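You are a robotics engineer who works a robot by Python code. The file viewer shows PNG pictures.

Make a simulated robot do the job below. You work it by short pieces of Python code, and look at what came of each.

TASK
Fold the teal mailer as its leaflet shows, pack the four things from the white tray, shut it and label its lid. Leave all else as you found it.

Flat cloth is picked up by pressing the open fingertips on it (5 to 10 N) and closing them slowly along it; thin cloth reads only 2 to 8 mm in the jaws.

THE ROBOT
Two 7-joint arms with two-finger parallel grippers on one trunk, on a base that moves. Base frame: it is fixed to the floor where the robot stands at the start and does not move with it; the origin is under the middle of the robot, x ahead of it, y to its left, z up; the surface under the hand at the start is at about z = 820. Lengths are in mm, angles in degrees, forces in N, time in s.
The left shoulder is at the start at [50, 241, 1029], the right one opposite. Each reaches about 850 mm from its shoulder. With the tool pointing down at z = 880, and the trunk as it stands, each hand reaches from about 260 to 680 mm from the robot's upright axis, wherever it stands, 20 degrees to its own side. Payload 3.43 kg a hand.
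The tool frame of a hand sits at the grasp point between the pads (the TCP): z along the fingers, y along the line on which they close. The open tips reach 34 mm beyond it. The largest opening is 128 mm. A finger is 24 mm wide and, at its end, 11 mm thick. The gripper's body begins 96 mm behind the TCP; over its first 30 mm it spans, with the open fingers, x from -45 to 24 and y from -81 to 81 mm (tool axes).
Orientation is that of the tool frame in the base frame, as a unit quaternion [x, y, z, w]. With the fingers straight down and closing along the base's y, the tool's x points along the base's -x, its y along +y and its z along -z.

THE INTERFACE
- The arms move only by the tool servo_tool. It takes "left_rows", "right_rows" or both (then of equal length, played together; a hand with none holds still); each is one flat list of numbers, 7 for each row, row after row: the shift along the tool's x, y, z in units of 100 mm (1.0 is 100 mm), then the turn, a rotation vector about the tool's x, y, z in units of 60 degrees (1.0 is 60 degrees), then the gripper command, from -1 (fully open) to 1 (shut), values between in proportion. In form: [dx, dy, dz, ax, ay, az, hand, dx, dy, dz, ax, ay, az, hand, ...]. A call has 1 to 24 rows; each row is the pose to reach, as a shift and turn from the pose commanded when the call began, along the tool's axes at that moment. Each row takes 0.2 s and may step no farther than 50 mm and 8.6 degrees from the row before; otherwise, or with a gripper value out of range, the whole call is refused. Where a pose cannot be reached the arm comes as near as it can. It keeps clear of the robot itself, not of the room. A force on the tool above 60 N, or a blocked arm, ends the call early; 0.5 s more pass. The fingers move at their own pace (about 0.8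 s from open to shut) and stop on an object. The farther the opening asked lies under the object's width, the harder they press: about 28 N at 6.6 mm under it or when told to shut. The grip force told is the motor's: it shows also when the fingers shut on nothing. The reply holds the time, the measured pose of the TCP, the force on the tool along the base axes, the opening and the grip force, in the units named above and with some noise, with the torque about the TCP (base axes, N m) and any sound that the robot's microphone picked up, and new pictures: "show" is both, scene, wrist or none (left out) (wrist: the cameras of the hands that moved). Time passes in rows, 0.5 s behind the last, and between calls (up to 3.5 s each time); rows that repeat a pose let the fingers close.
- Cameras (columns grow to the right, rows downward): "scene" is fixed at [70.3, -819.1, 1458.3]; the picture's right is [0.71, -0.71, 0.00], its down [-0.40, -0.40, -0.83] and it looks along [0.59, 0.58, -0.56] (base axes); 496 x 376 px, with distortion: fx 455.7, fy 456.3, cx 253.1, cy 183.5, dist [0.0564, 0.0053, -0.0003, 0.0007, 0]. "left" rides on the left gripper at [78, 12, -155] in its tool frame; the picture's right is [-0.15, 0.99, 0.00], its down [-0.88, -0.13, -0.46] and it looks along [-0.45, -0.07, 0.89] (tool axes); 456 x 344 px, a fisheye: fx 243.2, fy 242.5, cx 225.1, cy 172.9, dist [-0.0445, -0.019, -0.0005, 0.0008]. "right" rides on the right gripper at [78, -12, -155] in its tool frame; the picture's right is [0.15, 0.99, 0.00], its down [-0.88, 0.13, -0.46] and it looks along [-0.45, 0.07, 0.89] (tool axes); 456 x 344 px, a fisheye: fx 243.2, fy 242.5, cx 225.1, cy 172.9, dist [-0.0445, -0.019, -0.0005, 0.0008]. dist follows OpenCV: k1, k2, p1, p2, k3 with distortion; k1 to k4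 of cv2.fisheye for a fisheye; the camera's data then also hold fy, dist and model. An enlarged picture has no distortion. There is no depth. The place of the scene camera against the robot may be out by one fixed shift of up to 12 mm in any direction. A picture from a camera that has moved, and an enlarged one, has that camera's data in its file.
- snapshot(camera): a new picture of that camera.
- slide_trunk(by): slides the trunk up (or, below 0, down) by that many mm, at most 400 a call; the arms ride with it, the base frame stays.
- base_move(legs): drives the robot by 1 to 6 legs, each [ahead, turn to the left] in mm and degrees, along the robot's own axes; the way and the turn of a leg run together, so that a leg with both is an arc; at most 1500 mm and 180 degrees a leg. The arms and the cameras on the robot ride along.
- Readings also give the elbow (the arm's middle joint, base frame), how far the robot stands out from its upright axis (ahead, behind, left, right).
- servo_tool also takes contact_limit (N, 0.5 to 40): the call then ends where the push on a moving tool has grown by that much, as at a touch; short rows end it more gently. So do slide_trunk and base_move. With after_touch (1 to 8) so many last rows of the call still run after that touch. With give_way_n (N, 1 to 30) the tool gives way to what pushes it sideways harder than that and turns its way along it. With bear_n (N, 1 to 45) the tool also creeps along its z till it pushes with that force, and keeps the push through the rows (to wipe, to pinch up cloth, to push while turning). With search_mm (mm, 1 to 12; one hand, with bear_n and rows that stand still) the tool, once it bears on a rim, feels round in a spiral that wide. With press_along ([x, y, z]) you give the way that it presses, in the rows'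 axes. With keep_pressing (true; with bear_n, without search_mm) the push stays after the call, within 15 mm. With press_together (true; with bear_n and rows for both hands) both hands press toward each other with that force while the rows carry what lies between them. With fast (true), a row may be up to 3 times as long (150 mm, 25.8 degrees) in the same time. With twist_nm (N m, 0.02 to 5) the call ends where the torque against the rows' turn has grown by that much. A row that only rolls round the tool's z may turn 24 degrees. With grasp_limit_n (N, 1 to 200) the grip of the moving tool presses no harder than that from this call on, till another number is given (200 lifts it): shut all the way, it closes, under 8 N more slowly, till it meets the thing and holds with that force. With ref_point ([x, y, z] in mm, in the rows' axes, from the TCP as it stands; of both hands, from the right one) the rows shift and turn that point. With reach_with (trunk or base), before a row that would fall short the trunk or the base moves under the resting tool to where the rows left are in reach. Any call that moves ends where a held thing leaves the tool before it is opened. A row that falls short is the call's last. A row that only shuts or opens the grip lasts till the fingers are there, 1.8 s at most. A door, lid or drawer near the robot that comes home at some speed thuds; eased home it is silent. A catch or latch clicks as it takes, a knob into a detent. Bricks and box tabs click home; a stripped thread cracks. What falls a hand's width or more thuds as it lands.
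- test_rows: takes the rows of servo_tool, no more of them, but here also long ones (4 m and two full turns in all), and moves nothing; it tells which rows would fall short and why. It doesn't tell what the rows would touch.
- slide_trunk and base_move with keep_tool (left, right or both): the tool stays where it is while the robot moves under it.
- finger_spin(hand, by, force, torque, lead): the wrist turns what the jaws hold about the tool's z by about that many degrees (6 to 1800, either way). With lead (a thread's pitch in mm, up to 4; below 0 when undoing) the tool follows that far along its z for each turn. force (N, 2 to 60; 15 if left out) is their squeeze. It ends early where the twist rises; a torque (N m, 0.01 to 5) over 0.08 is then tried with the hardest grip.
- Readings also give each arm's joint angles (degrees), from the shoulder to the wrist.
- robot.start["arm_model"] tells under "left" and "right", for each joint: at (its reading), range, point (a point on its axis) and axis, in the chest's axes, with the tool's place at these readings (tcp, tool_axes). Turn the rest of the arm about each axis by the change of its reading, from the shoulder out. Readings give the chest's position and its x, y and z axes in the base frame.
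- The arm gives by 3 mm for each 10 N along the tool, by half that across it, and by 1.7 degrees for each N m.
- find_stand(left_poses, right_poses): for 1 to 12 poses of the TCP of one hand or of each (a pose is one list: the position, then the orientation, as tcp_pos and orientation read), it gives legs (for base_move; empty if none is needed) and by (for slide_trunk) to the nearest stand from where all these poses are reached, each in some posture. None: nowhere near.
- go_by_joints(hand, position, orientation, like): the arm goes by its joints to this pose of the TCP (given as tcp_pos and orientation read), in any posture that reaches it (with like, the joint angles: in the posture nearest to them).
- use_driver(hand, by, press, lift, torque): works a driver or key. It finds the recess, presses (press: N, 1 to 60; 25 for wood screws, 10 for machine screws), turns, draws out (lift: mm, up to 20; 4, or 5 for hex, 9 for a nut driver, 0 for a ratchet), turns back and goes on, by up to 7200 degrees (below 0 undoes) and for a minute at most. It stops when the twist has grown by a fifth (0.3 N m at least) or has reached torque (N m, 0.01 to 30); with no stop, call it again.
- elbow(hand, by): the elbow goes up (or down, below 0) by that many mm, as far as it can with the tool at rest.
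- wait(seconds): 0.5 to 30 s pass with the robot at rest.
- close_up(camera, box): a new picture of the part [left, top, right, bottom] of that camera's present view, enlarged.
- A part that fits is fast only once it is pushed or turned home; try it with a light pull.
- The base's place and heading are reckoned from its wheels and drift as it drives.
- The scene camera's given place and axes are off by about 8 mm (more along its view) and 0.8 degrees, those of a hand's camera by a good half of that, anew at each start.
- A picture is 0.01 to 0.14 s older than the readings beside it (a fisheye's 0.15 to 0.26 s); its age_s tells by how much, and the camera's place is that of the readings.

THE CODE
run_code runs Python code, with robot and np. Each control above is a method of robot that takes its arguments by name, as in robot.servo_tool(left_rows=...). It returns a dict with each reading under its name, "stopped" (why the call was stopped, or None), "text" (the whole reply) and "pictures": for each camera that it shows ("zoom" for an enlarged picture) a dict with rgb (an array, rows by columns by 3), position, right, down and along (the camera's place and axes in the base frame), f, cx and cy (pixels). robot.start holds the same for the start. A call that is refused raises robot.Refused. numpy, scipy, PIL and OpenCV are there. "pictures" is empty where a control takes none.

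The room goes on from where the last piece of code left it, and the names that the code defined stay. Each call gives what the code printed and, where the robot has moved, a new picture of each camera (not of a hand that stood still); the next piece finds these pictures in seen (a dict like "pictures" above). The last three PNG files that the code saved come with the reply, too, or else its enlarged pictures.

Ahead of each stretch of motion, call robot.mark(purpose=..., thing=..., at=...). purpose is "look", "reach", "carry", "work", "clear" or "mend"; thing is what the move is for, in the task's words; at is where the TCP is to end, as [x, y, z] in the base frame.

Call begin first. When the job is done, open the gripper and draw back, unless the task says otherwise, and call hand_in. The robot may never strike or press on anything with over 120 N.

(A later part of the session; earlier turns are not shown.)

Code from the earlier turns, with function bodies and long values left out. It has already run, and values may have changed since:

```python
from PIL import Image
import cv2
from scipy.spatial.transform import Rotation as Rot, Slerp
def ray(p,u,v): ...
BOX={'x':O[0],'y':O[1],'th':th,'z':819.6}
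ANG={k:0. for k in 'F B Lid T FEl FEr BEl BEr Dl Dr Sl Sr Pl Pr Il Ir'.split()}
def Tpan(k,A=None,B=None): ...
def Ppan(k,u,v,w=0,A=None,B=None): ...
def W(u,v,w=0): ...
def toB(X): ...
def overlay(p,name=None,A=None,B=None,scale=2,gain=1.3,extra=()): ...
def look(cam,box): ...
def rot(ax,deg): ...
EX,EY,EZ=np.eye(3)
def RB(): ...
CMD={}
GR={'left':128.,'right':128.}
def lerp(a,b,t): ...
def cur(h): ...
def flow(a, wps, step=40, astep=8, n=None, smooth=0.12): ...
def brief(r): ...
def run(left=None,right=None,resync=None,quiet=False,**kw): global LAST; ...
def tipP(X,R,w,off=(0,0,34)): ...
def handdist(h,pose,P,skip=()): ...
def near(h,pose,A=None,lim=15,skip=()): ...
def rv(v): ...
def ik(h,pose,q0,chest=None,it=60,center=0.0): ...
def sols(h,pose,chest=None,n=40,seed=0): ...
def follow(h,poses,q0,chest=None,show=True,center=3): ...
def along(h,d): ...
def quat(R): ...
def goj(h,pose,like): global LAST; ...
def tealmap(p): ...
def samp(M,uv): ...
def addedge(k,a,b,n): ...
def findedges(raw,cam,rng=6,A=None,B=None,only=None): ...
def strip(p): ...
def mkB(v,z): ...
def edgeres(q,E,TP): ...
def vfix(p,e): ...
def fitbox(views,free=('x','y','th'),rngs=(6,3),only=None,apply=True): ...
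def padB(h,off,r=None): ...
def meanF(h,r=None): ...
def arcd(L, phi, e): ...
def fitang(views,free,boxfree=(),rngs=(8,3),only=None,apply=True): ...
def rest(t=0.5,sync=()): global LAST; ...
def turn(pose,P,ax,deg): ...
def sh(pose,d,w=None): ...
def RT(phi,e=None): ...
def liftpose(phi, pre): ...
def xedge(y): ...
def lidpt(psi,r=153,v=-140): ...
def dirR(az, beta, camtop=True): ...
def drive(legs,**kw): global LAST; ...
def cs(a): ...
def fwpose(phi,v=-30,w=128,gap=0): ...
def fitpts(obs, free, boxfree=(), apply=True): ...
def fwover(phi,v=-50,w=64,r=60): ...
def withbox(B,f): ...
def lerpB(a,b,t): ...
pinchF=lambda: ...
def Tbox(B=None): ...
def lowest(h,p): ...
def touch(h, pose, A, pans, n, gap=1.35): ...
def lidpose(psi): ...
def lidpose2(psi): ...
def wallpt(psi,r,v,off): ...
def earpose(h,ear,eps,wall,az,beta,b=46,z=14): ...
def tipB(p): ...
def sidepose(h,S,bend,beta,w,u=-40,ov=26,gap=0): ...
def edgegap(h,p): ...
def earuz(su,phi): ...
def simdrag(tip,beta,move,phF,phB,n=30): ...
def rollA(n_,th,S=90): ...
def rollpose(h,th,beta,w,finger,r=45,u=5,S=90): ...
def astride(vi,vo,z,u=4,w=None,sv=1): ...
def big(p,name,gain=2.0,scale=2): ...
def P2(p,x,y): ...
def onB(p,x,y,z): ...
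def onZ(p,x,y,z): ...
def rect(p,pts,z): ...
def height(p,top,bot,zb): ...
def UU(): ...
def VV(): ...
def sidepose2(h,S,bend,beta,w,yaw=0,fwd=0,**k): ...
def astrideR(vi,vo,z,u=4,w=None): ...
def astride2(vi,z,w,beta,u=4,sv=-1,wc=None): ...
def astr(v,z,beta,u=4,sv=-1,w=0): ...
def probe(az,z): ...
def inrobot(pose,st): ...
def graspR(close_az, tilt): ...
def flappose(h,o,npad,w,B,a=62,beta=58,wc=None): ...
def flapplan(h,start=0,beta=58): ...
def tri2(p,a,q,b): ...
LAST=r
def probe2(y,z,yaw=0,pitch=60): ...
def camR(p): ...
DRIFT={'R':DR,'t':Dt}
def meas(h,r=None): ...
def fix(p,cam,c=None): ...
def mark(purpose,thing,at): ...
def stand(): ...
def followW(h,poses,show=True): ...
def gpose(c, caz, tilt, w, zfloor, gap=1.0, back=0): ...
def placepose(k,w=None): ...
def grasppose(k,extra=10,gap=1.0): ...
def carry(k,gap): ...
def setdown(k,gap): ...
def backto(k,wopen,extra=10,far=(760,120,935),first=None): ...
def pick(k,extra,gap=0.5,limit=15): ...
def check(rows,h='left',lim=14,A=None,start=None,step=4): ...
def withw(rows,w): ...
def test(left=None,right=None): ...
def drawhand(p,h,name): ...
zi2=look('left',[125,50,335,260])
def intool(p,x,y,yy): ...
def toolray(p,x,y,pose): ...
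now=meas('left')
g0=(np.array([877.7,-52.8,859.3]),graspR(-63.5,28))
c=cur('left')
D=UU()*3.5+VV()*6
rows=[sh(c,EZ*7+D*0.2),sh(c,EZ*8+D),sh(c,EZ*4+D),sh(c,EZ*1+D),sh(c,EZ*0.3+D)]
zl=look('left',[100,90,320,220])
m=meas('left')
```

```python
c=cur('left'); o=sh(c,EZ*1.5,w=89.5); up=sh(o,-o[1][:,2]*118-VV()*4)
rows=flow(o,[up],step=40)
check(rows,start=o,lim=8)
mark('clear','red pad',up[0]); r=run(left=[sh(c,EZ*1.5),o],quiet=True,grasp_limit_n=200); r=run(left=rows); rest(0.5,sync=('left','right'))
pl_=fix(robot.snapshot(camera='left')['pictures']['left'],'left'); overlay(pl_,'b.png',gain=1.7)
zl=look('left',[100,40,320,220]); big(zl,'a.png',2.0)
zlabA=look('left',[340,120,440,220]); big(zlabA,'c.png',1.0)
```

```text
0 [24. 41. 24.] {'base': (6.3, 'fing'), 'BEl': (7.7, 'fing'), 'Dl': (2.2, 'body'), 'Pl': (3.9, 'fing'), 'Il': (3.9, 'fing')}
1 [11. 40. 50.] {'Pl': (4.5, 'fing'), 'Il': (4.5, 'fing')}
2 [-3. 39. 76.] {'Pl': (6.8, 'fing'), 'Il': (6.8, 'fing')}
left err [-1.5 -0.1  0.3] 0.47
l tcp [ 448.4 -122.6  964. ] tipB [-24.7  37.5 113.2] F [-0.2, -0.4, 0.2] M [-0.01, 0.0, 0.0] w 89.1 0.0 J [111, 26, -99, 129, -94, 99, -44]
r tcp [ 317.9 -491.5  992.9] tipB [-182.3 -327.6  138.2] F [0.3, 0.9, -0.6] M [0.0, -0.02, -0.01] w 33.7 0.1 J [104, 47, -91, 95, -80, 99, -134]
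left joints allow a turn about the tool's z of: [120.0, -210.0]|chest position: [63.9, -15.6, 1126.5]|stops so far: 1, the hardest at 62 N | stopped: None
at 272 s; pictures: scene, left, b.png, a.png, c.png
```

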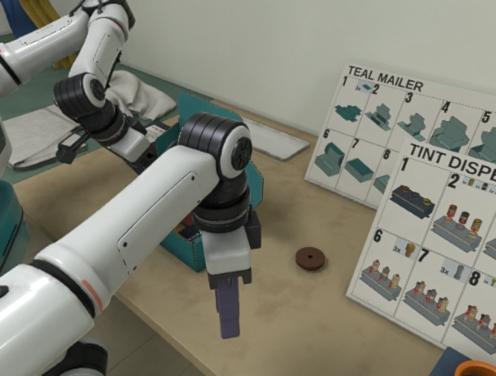

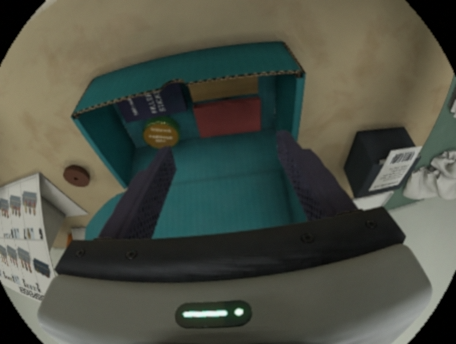

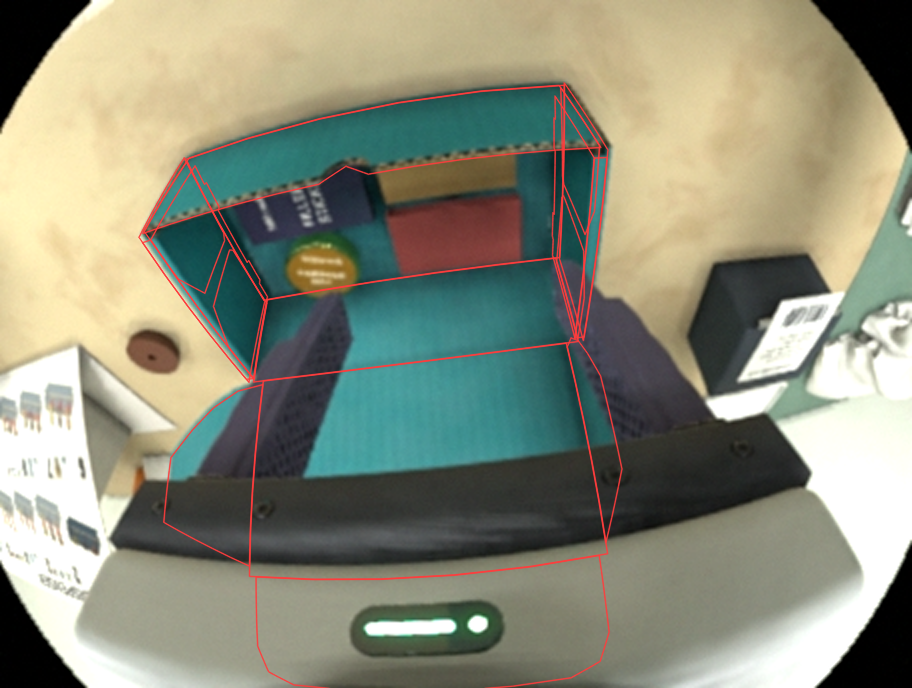

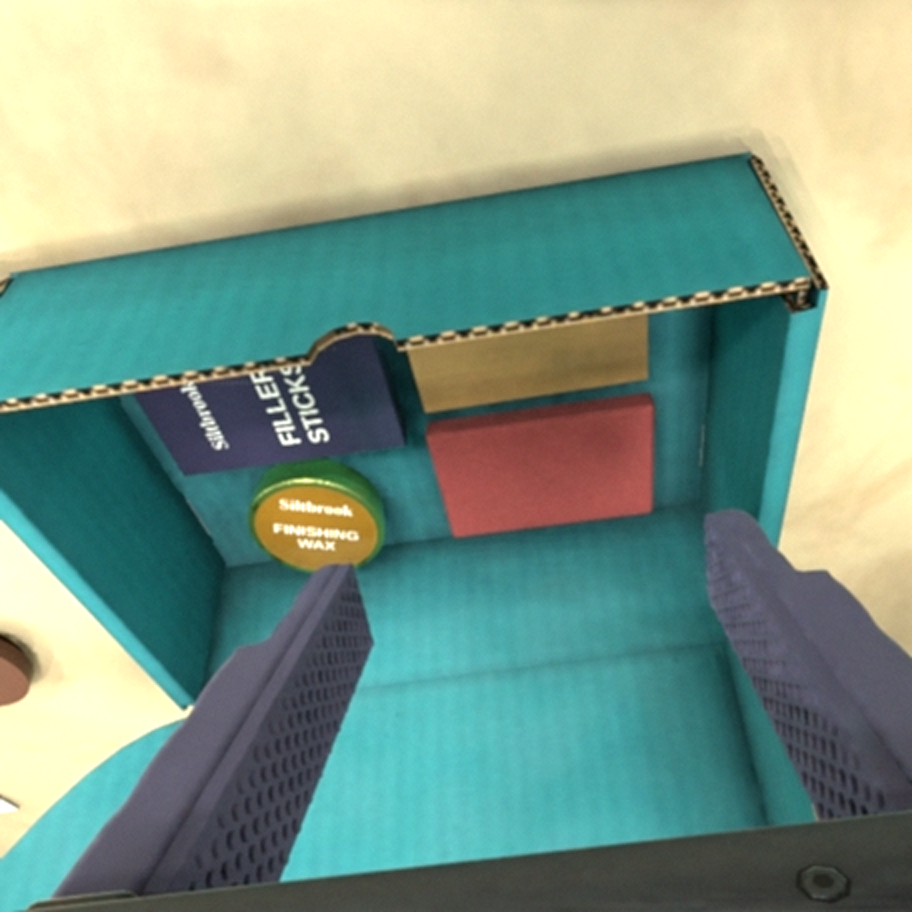

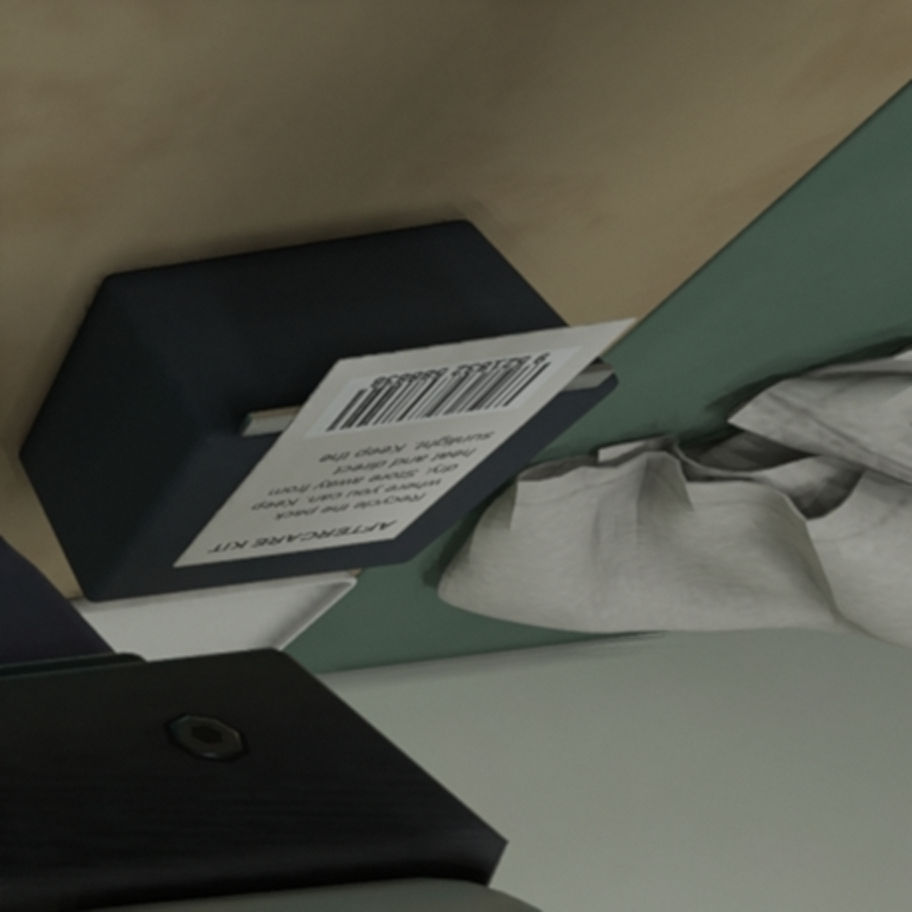

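```python
zA=look('left',[100,40,320,220]); zAr=look('right',[150,20,350,200])
mark('reach','teal mailer: right dust flap',meas('right')[0])
r=drive([[-26,35]],keep_tool='both'); rest(0.5)
zB=look('left',[100,40,320,220]); zBr=look('right',[150,20,350,200])
def shift(a,b):
    g=lambda p: cv2.cvtColor(p['rgb'],cv2.COLOR_RGB2GRAY).astype(np.float32)
    h=a['rgb'].shape[0]; return np.round(cv2.phaseCorrelate(g(a)[:h//2],g(b)[:h//2])[0],2)
print(shift(zA,zB),shift(zAr,zBr),zA['f'])
for a,b in((zA,zB),(zAr,zBr)): print(np.round(np.asarray(a['position'])-b['position'],2),np.degrees(Rot.from_matrix(camR(a)@camR(b).T).as_rotvec()).round(2))
overlay(zB,'a.png',gain=1.8); overlay(zA,'b.png',gain=1.8)
```

```text
l tcp [ 448.3 -129.4  963.5] tipB [-24.8  30.5 112.7] F [0.1, 0.3, 0.9] M [0.01, -0.01, 0.0] w 89.1 0.1 J [108, -9, -96, 95, -100, 88, -74]
r tcp [ 309.8 -495.5  992.9] tipB [-190.5 -331.3  138.2] F [-0.1, 0.1, 0.0] M [0.01, -0.02, -0.02] w 33.7 0.0 J [106, 102, -83, 118, -82, 112, -130]
chest position: [39.2, -7.2, 1126.1]|stops so far: 1, the hardest at 62 N | stopped: None
[39.7, -8.8, 0.1]
[1.02 0.45] [0.16 0.22] 395.4
[ 1.46  4.28 -1.5 ] [-0.13  0.05  0.88]
[6.3  2.99 1.8 ] [-0.08  0.05  0.83]
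at 279 s; pictures: scene, right, left, a.png, b.png
```

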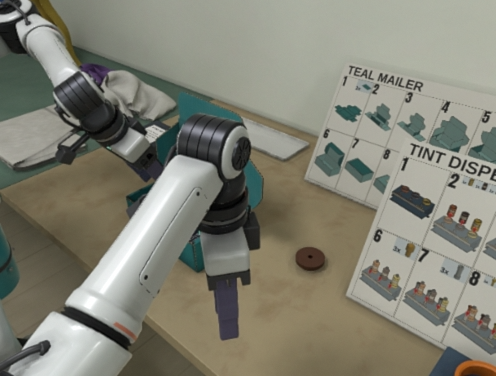

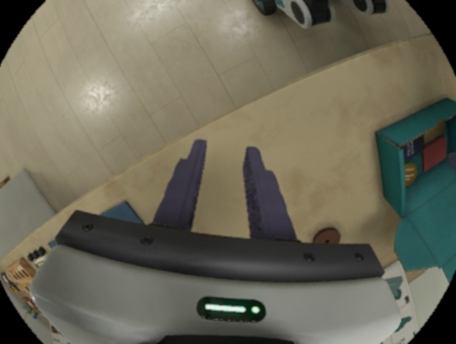

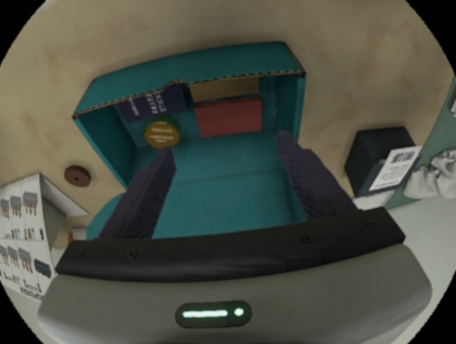

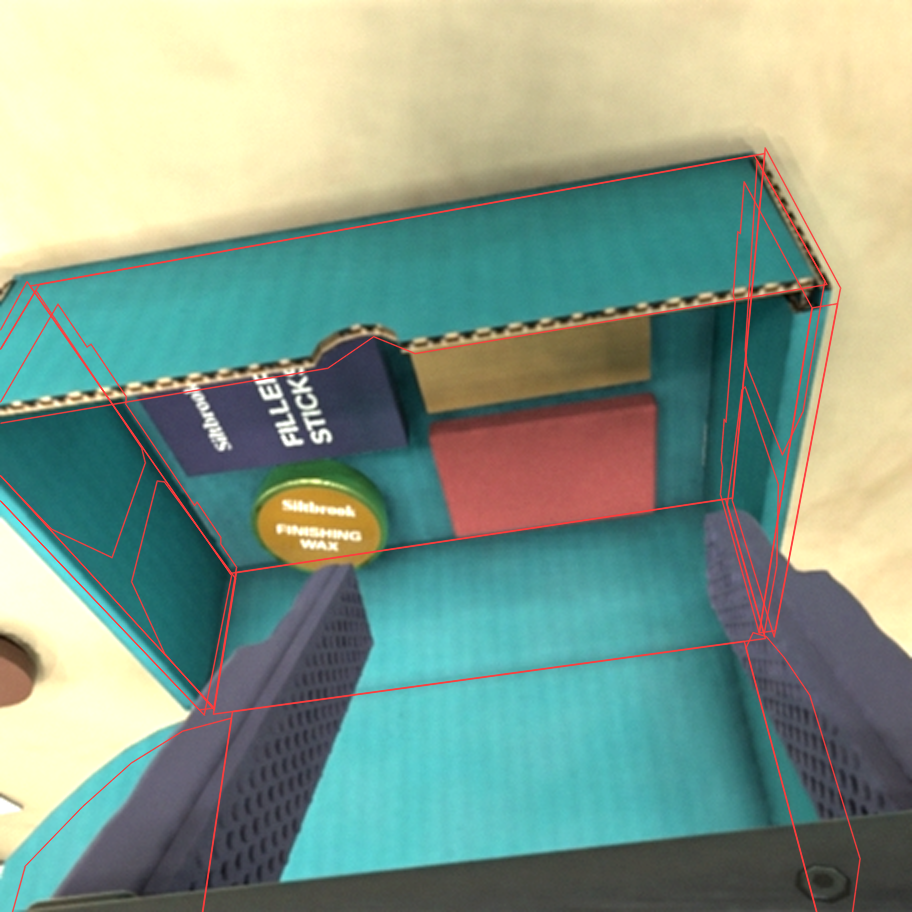

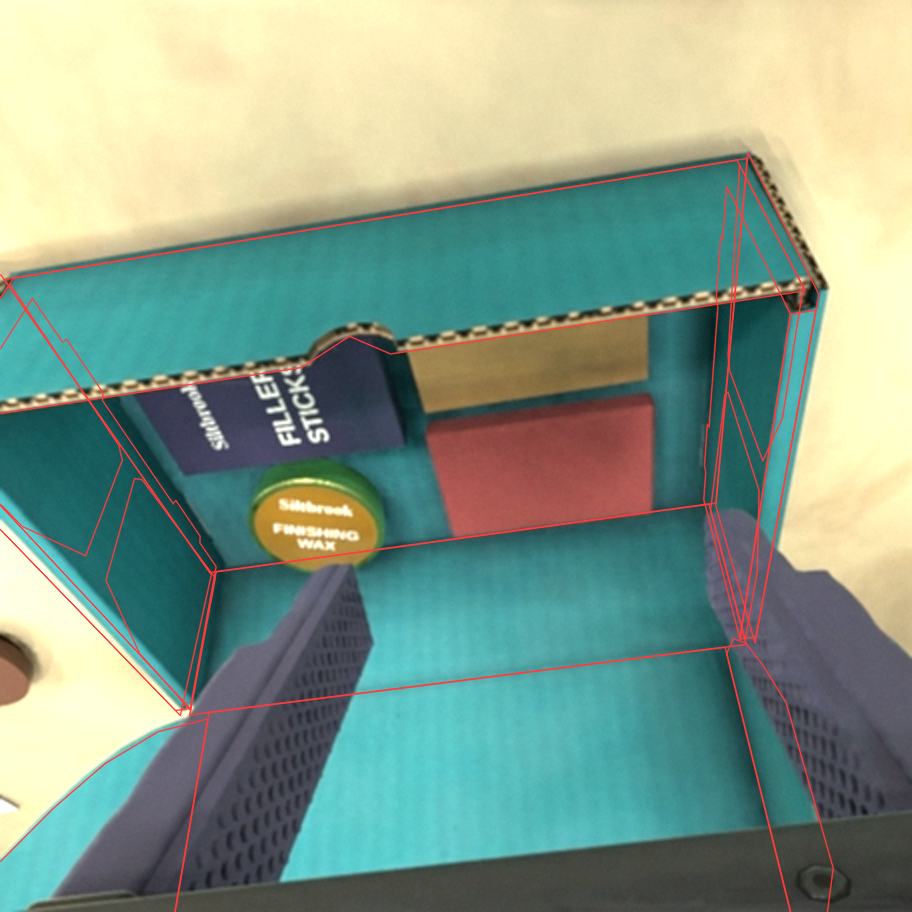

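```python
Rz=rot(EZ,0.85); t=np.mean([np.asarray(a['position'])-Rz@np.asarray(b['position']) for a,b in((zA,zB),(zAr,zBr))],0); t[2]=0
DRIFT={'R':Rz@DRIFT['R'],'t':Rz@DRIFT['t']+t}; print(DRIFT)
for h in('left','right'): CMD[h]=meas(h)
zB=look('left',[100,40,320,220]); zf=look('scene',[125,70,305,280])
fitpts([(zB,'base',-70.3,114.3,759,156),(zB,'F',-141.7,110,812,285),(zB,'F',-141.7,-11,314,360),(zB,'F',-141.7,11,399,346),(zB,'base',-70.3,-114.3,14,278),(zB,'B',142,-110,192,706),(zf,'Dr',247.5,-165.5,668,382),(zf,'Dr',201.5,-165.5,668,462),(zf,'base',-70.3,-114.3,437,724)],['F','B','Dr'],['x','y','th'])
overlay(zB,'a.png',gain=1.8); overlay(zf,'b.png',gain=1.5)
# left hand: two fingertips on the left wall's top
def holdpose(dz=0,w=84,u=-6,beta=20):
    R=dirR(-90,beta,True); return tipP(W(u,114.0,75.05+dz),R,w,(5,0,34))
hp=holdpose(); print(near('left',hp,lim=12),[toB(hp[0]+hp[1]@np.array([x,42,34.])).round(1) for x in(12,-12)])
for al in(60,30,0): print(al,near('left',hp,dict(ANG,Lid=90-al,T=100,B=86),lim=14))
followW('left',[hp])
fr=flapplan('right',start=10,beta=46)
for p,A in fr: print(round(A['Dr']),tipB(p),near('right',p,A,lim=12))
sR,_=flappose('right',60,-8,54,86,beta=46); sR0,_=flappose('right',88,-10,54,86,a=70,beta=46)
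followW('right',[sR0,sR,fr[5][0],fr[-1][0]]);
```

```text
{'R': array([[ 0.99999562, -0.00296098,  0.        ],
       [ 0.00296098,  0.99999562,  0.        ],
       [ 0.        ,  0.        ,  1.        ]]), 't': array([ 0.21476992, -0.00416528,  0.        ])}
{'F': 86.1, 'B': 90.7, 'Dr': 4.6} {'x': 492.11, 'y': -156.63, 'th': 1.48} res [0.8 0.1 0.8 0.2 1.5 1.  1.5 2.7 2.1]
{'FEl': (5.1, 'fing'), 'BEl': (6.6, 'fing'), 'Dl': (7.1, 'fing'), 'Sl': (1.6, 'fing'), 'Pl': (1.6, 'fing'), 'Il': (3.7, 'fing')} [array([-48. , 107.4,  77.4]), array([-48. , 130. ,  69.2])]
60 {'FEl': (5.1, 'fing'), 'BEl': (4.9, 'fing'), 'Dl': (5.8, 'fing'), 'Sl': (1.6, 'fing'), 'Pl': (1.6, 'fing'), 'Il': (3.7, 'fing')}
30 {'Lid': (9.5, 'fing'), 'FEl': (5.1, 'fing'), 'BEl': (4.9, 'fing'), 'Dl': (5.8, 'fing'), 'Sl': (1.6, 'fing'), 'Pl': (1.6, 'fing'), 'Il': (3.7, 'fing')}
0 {'Lid': (5.8, 'fing'), 'T': (10.2, 'fing'), 'FEl': (5.1, 'fing'), 'BEl': (4.9, 'fing'), 'Dl': (5.6, 'fing'), 'Sl': (1.6, 'fing'), 'Pl': (1.6, 'fing'), 'Il': (3.7, 'fing')}
[443 -20 926] [ 96  23 -93  98 -80  69 -15] err 0.0/0.0 elbow [ 342.  344. 1155.]
16 [  92. -164.  126.] {'Dr': (2.2, 'fing')}
30 [  79. -159.  126.] {'Dr': (2.2, 'fing')}
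45 [  70. -149.  126.] {'Dr': (1.8, 'fing')}
60 [  64. -138.  127.] {'Dr': (1.9, 'fing')}
75 [  61. -125.  128.] {'Dr': (2.0, 'fing')}
90 [  60. -112.  128.] {'Lid': (11.0, 'fing'), 'Dr': (1.7, 'fing')}
106 [  60. -100.  128.] {'Lid': (10.7, 'fing'), 'Dr': (1.8, 'fing')}
121 [ 61. -89. 128.] {'Lid': (8.7, 'fing'), 'Dr': (1.8, 'fing')}
136 [ 62. -80. 127.] {'Lid': (6.4, 'fing'), 'Dr': (1.7, 'fing')}
150 [ 65. -73. 127.] {'Lid': (3.6, 'fing'), 'Dr': (1.7, 'fing')}
162 [ 68. -69. 127.] {'Lid': (1.2, 'fing'), 'Dr': (1.3, 'fing')}
169 [ 69. -67. 127.] {'Lid': (-0.1, 'fing'), 'Dr': (-0.1, 'fing')}
[ 574 -370  978] [  91   40  -89   22  -47  105 -103] err 0.0/0.0 elbow [ 300. -426. 1133.]
[ 570 -342  970] [ 90  46 -88  38 -46  98 -96] err 0.0/0.0 elbow [ 281. -449. 1127.]
[ 516 -285  973] [ 89  60 -86  72 -46  84 -81] err 0.0/0.0 elbow [ 223. -499. 1124.]
[ 524 -241  971] [ 88  56 -86  75 -47  79 -76] err 0.0/0.0 elbow [ 238. -488. 1122.]
at 279 s; pictures: a.png, b.png
```

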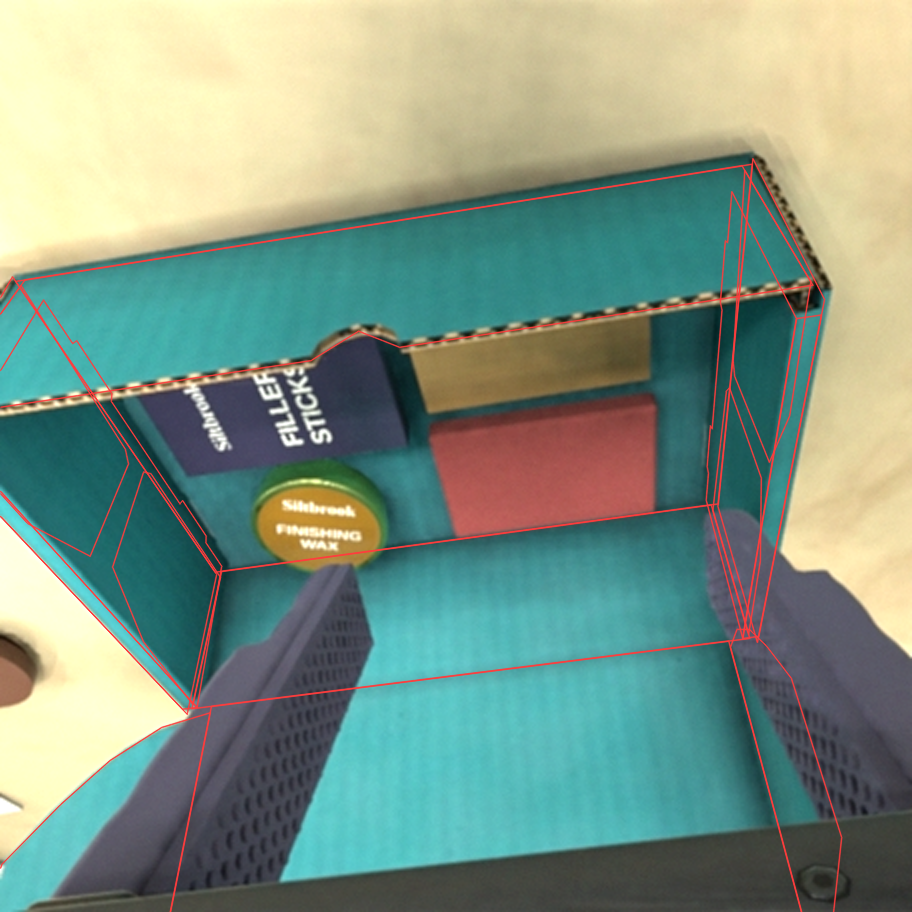

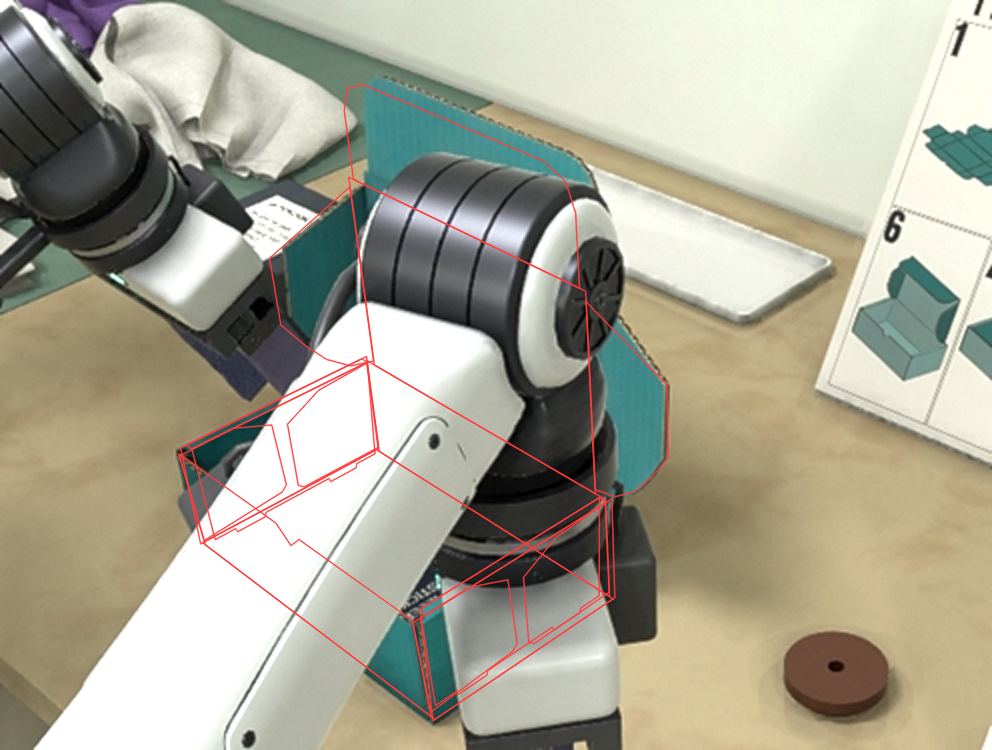

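```python
ANG.update(B=87.7,Dr=11.5,F=87); BOX.update(x=491.2,y=-157.0,th=1.6)
ps=fix(robot.snapshot(camera='scene')['pictures']['scene'],'scene')
zq=look('scene',[330,120,496,376]); big(zq,'a.png',1.0)
```

```text
at 279 s; pictures: a.png
```

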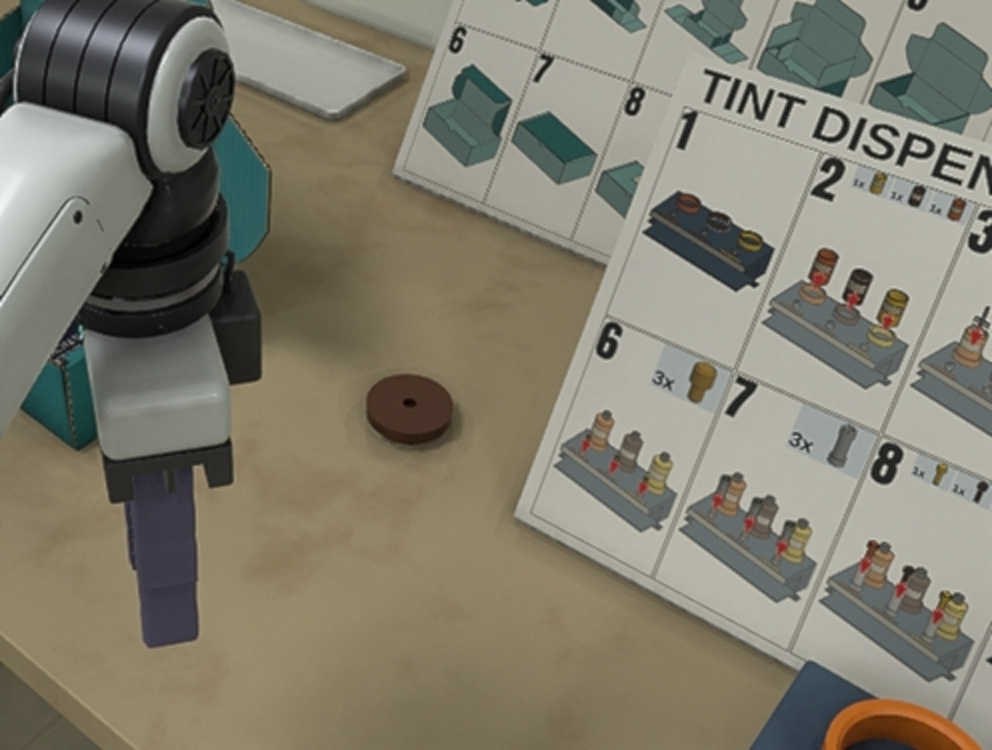

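```python
b0=onZ(zq,514,519,822); b1=onZ(zq,790,668,822); e=(b1-b0)/np.linalg.norm(b1-b0)
d=ray(zq,*P2(zq,695,54)); o_=np.asarray(zq['position']); top_=o_+d*((b0-o_)@e)/(d@e); print(b0.round(),e.round(3),top_.round())
TINT=np.array([b0+(top_-b0)*s+e*t for s in np.linspace(0,1,25) for t in np.linspace(0,200,15)])
def holdpose(dz=0,dv=0,w=84,u=-6,beta=20):
    R=dirR(-90,beta,True); return tipP(W(u,114.0+dv,75.05+dz),R,w,(5,0,34))
hp=holdpose(); cl=cur('left'); cr=cur('right')
def vL(u,v,z,t): return tipP(W(u,v,z),lerp(cl,hp,t)[1],84)
hov=holdpose(8,1)
ll=flow(cl,[vL(-58,95,112,0.35),vL(-45,150,104,0.75),vL(-10,132,92,1),hov],step=44,astep=8.4)
fr=flapplan('right',start=10,beta=46)
sR,_=flappose('right',60,-8,54,87,beta=46); sR0,_=flappose('right',86,-8,54,87,a=68,beta=46)
def vR(u,v,z,t): return tipP(W(u,v,z),lerp(cr,sR,t)[1],50)
rr=flow(cr,[vR(-20,-250,140,0.75),vR(60,-205,135,1),sR0,sR],step=44,astep=8.4)
print(len(ll),len(rr)); check(ll,start=cl,lim=14); print('R'); check(rr,h='right',start=cr,lim=14)
print(min(handdist('right',p,TINT) for p in rr))
t_=test(left=ll,right=rr)
```

```text
[ 576. -513.  822.] [ 0.108 -0.994  0.   ] [ 736. -496. 1077.]
16 13
8 [-50. 129. 107.] {'Dl': (13.9, 'fing')}
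15 [ -6. 120.  81.] {'Dl': (6.9, 'fing'), 'Sl': (9.5, 'fing'), 'Pl': (9.5, 'fing'), 'FEl': (13.2, 'fing'), 'BEl': (13.5, 'fing'), 'Il': (11.5, 'fing')}
R
12 [ 111. -170.  126.] {'Dr': (10.8, 'fing')}
(20.3, 'body')
every row is in reach
at 279 s; pictures: scene
```

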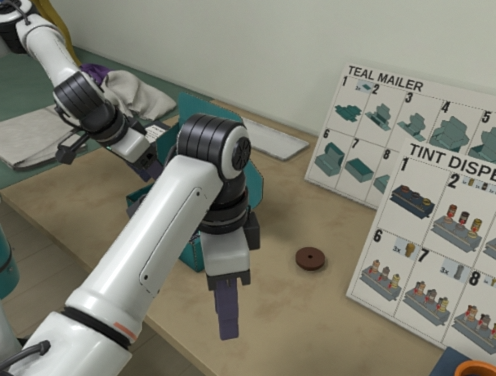

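```python
mark('reach','teal mailer: right dust flap, left hand to hold the box',rr[-1][0])
r=run(left=ll,right=rr); rest(0.5,sync=('left','right'))
pl_=fix(robot.snapshot(camera='left')['pictures']['left'],'left'); overlay(pl_,'a.png',gain=1.6)
pr_=fix(robot.snapshot(camera='right')['pictures']['right'],'right'); overlay(pr_,'b.png',gain=1.6)
zf=look('scene',[105,70,305,280]); overlay(zf,'c.png',gain=1.5)
```

```text
left err [-0.6  1.2 -0.7] 0.22
right err [ 1.8 -2.4  0. ] 0.35
l tcp [480.9 -24.7 933.3] tipB [ -6.6 120.9  80.7] F [-0.5, -0.2, 1.1] M [0.03, 0.01, 0.0] w 84.2 0.1 J [90, 23, -85, 98, -84, 76, -14]
r tcp [ 609.5 -351.   970.1] tipB [ 112.8 -172.8  125.7] F [-0.2, -0.3, -0.2] M [-0.02, 0.0, 0.0] w 54.0 0.1 J [90, 46, -87, 38, -46, 98, -95]
left joints allow a turn about the tool's z of: [150.0, -190.0]|right joints allow a turn about the tool's z of: [280.0, -80.0]|chest position: [39.3, -7.2, 1125.3]|stops so far: 1, the hardest at 62 N | stopped: None
at 284 s; pictures: scene, right, left, a.png, b.png, c.png
```

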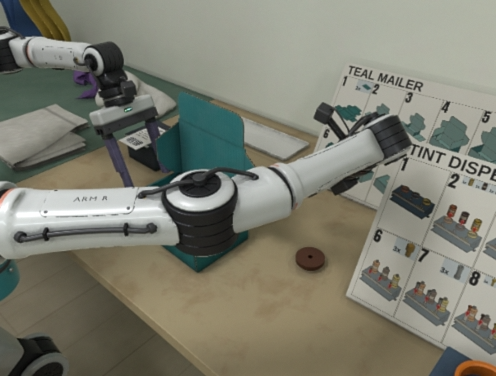

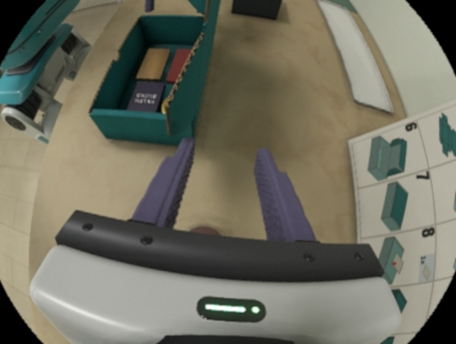

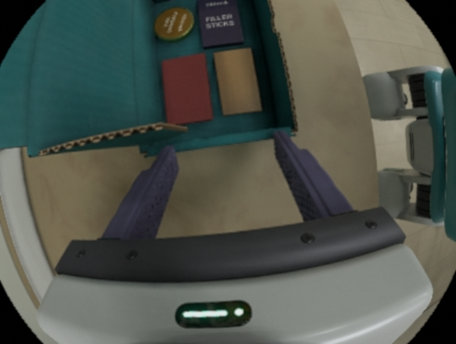

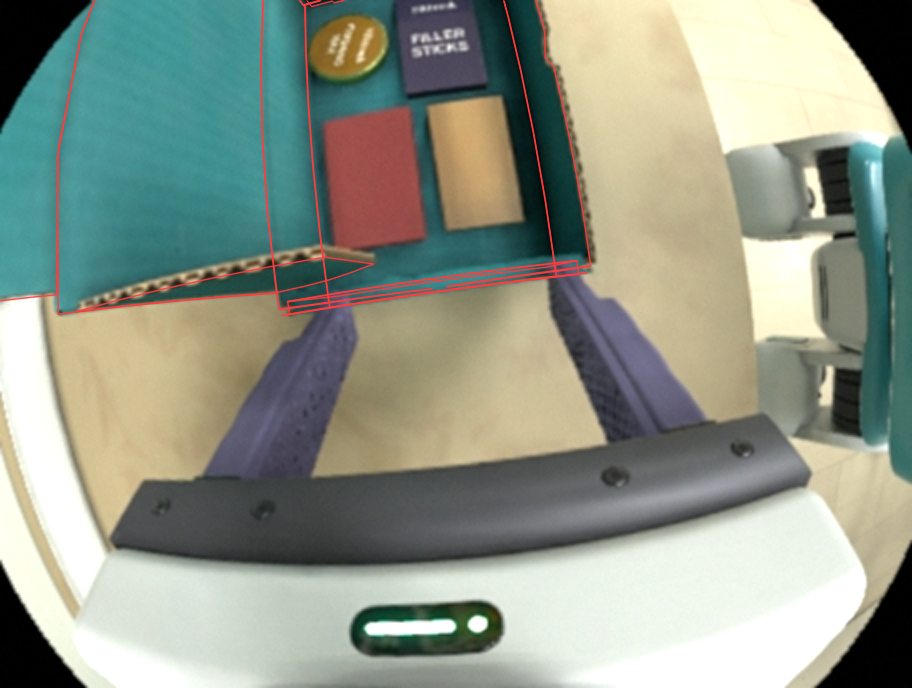

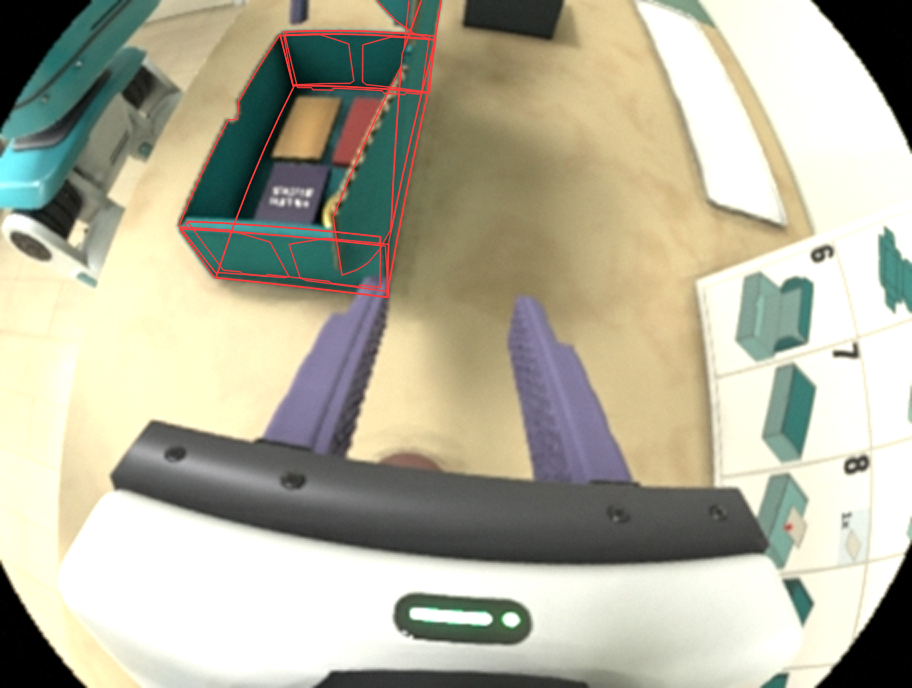

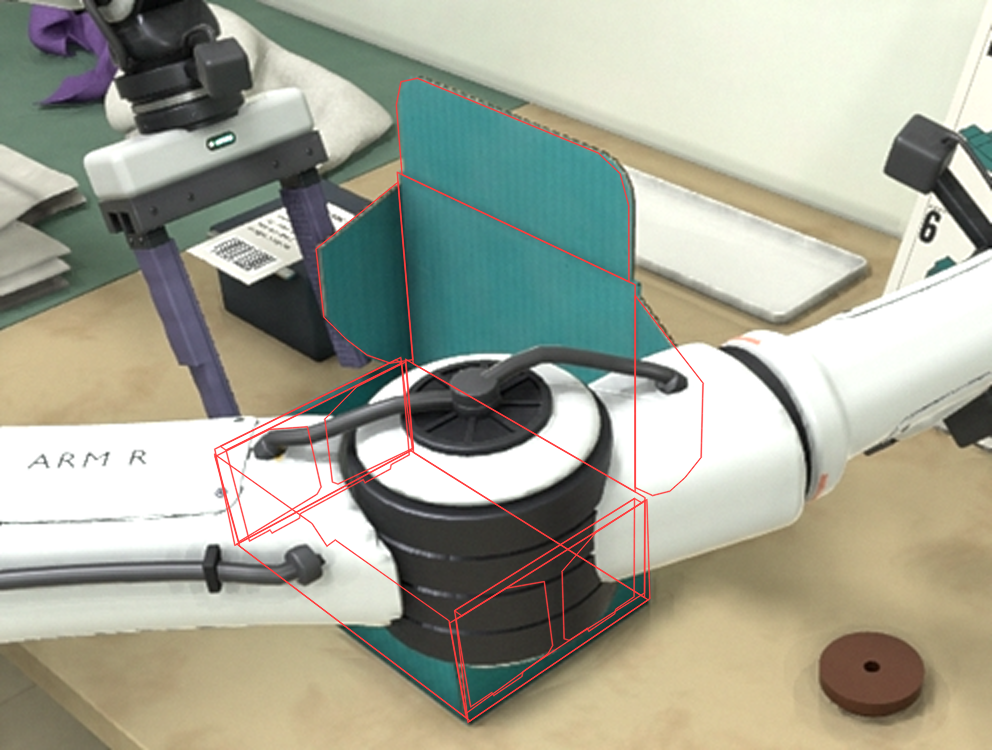

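```python
zlf=look('right',[340,150,456,344]); im=cv2.resize(zlf['rgb'],None,fx=2,fy=2,interpolation=cv2.INTER_CUBIC); Image.fromarray(np.ascontiguousarray(np.rot90(im,1))).save('c.png')
ll=[holdpose(1.5,0.5),holdpose(-4,1),holdpose(-9,2),holdpose(-11,2.5)]
mark('work','teal mailer, held down by its left wall',holdpose()[0])
r=run(left=ll,quiet=True); print(meanF('left'),RB().T@np.array(r['left_torque']),padB('left',(12,42,34)),padB('left',(12,-42,34)))
if 8<meanF('left')[2]<35:
    rows=[p for p,A in fr]; pe=rows[-1]; rows+=[(pe[0],pe[1],8)]*3
    t_=test(right=rows)
    mark('work','teal mailer: right dust flap, folded in',pe[0])
    r=run(right=rows,grasp_limit_n=10); print(meanF('left'),meanF('right'))
    pr_=fix(robot.snapshot(camera='right')['pictures']['right'],'right'); overlay(pr_,'b.png',A=fr[-1][1],gain=1.6)
    pl_=fix(robot.snapshot(camera='left')['pictures']['left'],'left'); overlay(pl_,'a.png',A=fr[-1][1],gain=1.6)
```

```text
left err [-0.5 -1.8 11. ] 1.19
[-4.08444065  0.61428378 18.9       ] [-0.31959602  0.01893103  0.04      ] [-48.57567032 107.71138043  77.8607668 ] [ 35.42381339 107.45204954  78.00035282]
every row is in reach
l tcp [482.5 -27.1 926.5] tipB [ -5.1 117.7  74.1] F [-0.1, 0.8, 2.7] M [0.02, -0.04, 0.04] w 84.2 0.1 J [89, 24, -85, 98, -85, 74, -15]
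r tcp [ 561.8 -245.   972. ] tipB [ 68.  -65.5 127.7] F [0.1, 0.1, 0.3] M [-0.01, 0.02, 0.01] w 9.1 1.3 J [89, 56, -87, 76, -47, 79, -77]
right joints allow a turn about the tool's z of: [270.0, -100.0]|chest position: [38.6, -7.4, 1126.5]|stops so far: 1, the hardest at 62 N|stopped in row 15 (right hand): the held thing left the tool; the commanded pose is now the measured one | stopped: stopped in row 15 (right hand): the held thing left the tool; the commanded pose is now the measured one
[-3.01508136  0.93455038 18.88      ] [1.12916806 1.02887292 0.72      ]
at 291 s; pictures: scene, right, left, c.png, b.png, a.png
```

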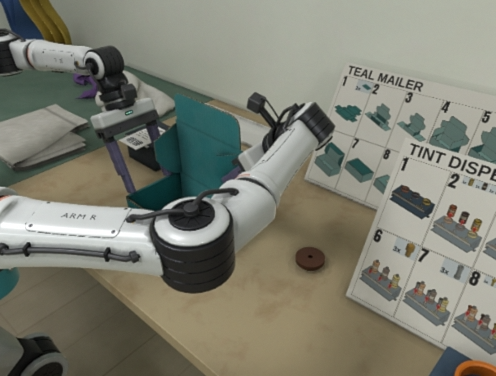

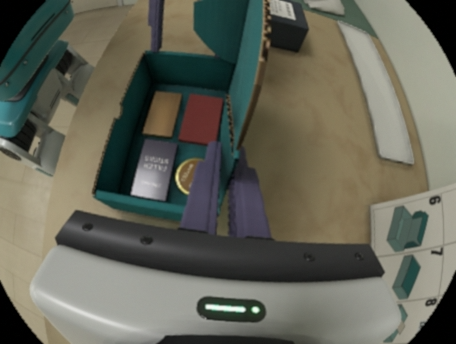

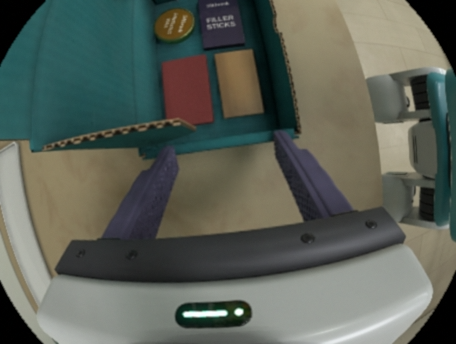

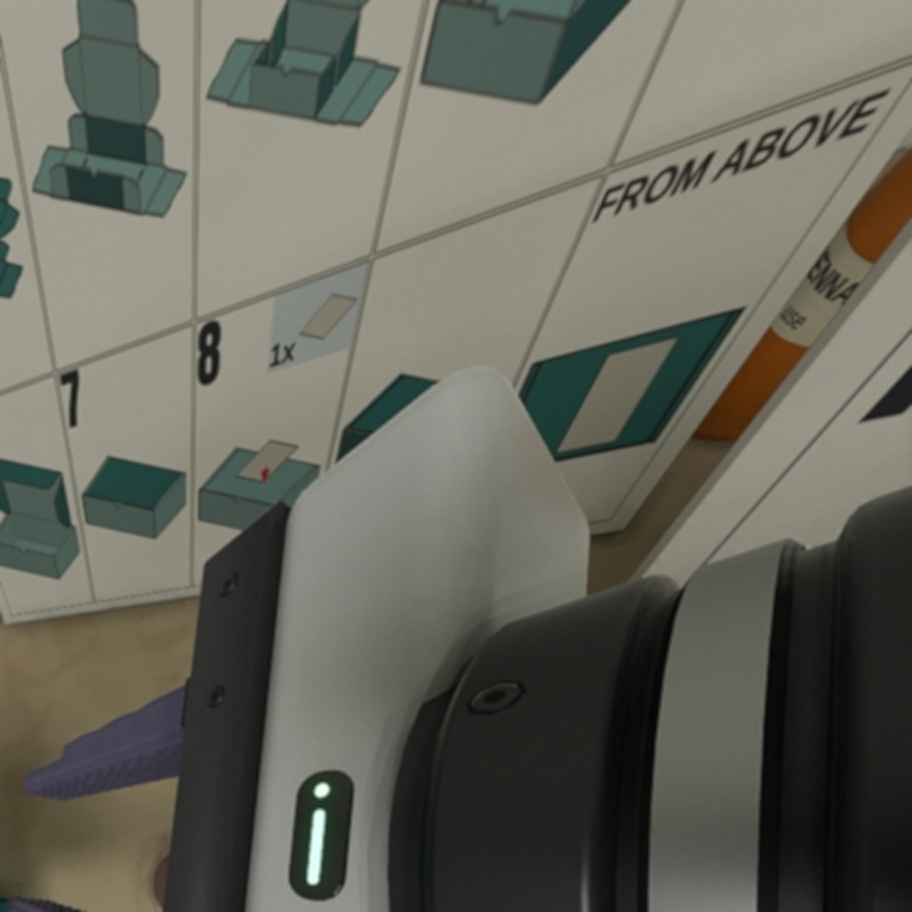

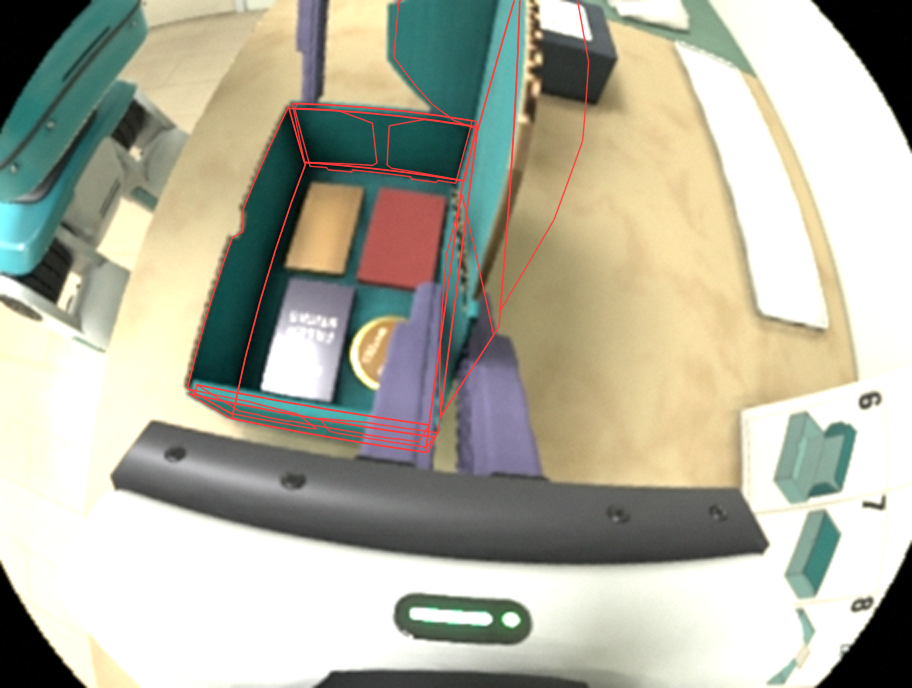

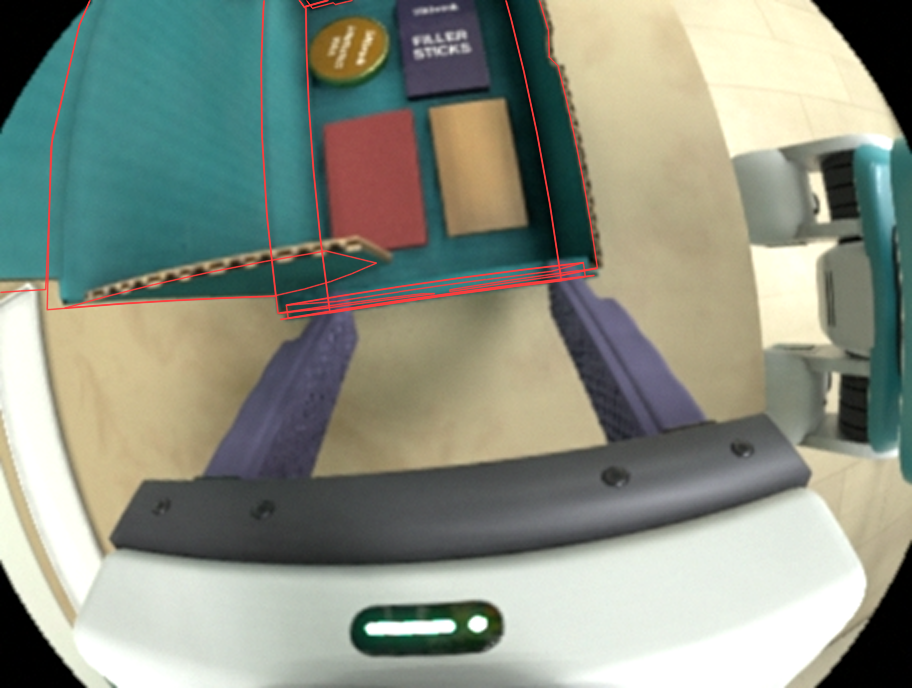

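```python
rest(0.5,sync=('left','right')) if False else None
CMD['left']=meas('left'); CMD['right']=meas('right'); GR['right']=9
cl=cur('left'); HOLD=sh(cl,-EZ*9.5+VV()*1.5+UU()*1.0)
o1=flappose('right',-42,20,28,88,beta=46)[0]; o2=flappose('right',-32,38,48,87.5,beta=46)[0]; o3=flappose('right',-10,46,56,87,beta=46)[0]; o4=flappose('right',24,46,58,87,a=74,beta=46)[0]
def tuckpose(v,a,w,B=87.5,lean=0,phi=0,wc=None):
    A=dict(ANG,B=B,Lid=0,T=phi); T=Tpan('T',A)
    R=Rot.from_rotvec(VV()*np.radians(-(B-90+phi))).as_matrix()@dirR(90,lean,True)
    return tipP(Ppan('T',142+a,v,0,A),R,w if wc is None else wc),A
side=tuckpose(-128,154,52,lean=24)[0]
rr=[o1,o2,o3,o4]+flow(o4,[side],step=40)
ll=[lerp(cl,HOLD,0.5),HOLD]
ANG.update(Dr=89)
check(rr[4:],h='right',start=o4,lim=14); print(tuckpose(-20,150,0,phi=50)[0][1].round(2))
t_=test(left=ll,right=rr)
if 'every row' in t_['text']:
    mark('reach','teal mailer: tuck flap',side[0])
    r=run(left=ll,right=rr,grasp_limit_n=200); rest(0.5,sync=('right',)); print(meanF('left'))
    pr_=fix(robot.snapshot(camera='right')['pictures']['right'],'right'); overlay(pr_,'b.png',gain=1.6)
    zf=look('scene',[105,70,305,280]); overlay(zf,'c.png',gain=1.5)
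    pl_=fix(robot.snapshot(camera='left')['pictures']['left'],'left'); overlay(pl_,'a.png',gain=1.6)
```

```text
[[-0.03  0.68  0.74]
 [ 1.    0.02  0.02]
 [ 0.    0.74 -0.68]]
every row is in reach
left err [-0.9 -1.6  7.5] 0.78
right err [ 0.5  0.4 -1.3] 0.17
l tcp [482.6 -27.2 924.5] tipB [ -4.8 117.2  72.3] F [-2.5, 0.0, 17.4] M [-0.33, 0.14, 0.02] w 84.2 0.1 J [88, 24, -85, 98, -85, 73, -15]
r tcp [ 575.9 -296.1 1077.2] tipB [  79.5 -127.6  225.5] F [0.6, -0.3, -0.3] M [-0.02, -0.04, 0.02] w 53.0 0.0 J [108, 45, -90, 61, -61, 102, -68]
left joints allow a turn about the tool's z of: [150.0, -190.0]|right joints allow a turn about the tool's z of: [250.0, -100.0]|chest position: [37.7, -7.5, 1126.9]|stops so far: 1, the hardest at 62 N | stopped: None
[-1.73585963  0.88881458 17.18      ]
at 294 s; pictures: scene, right, b.png, c.png, a.png
```

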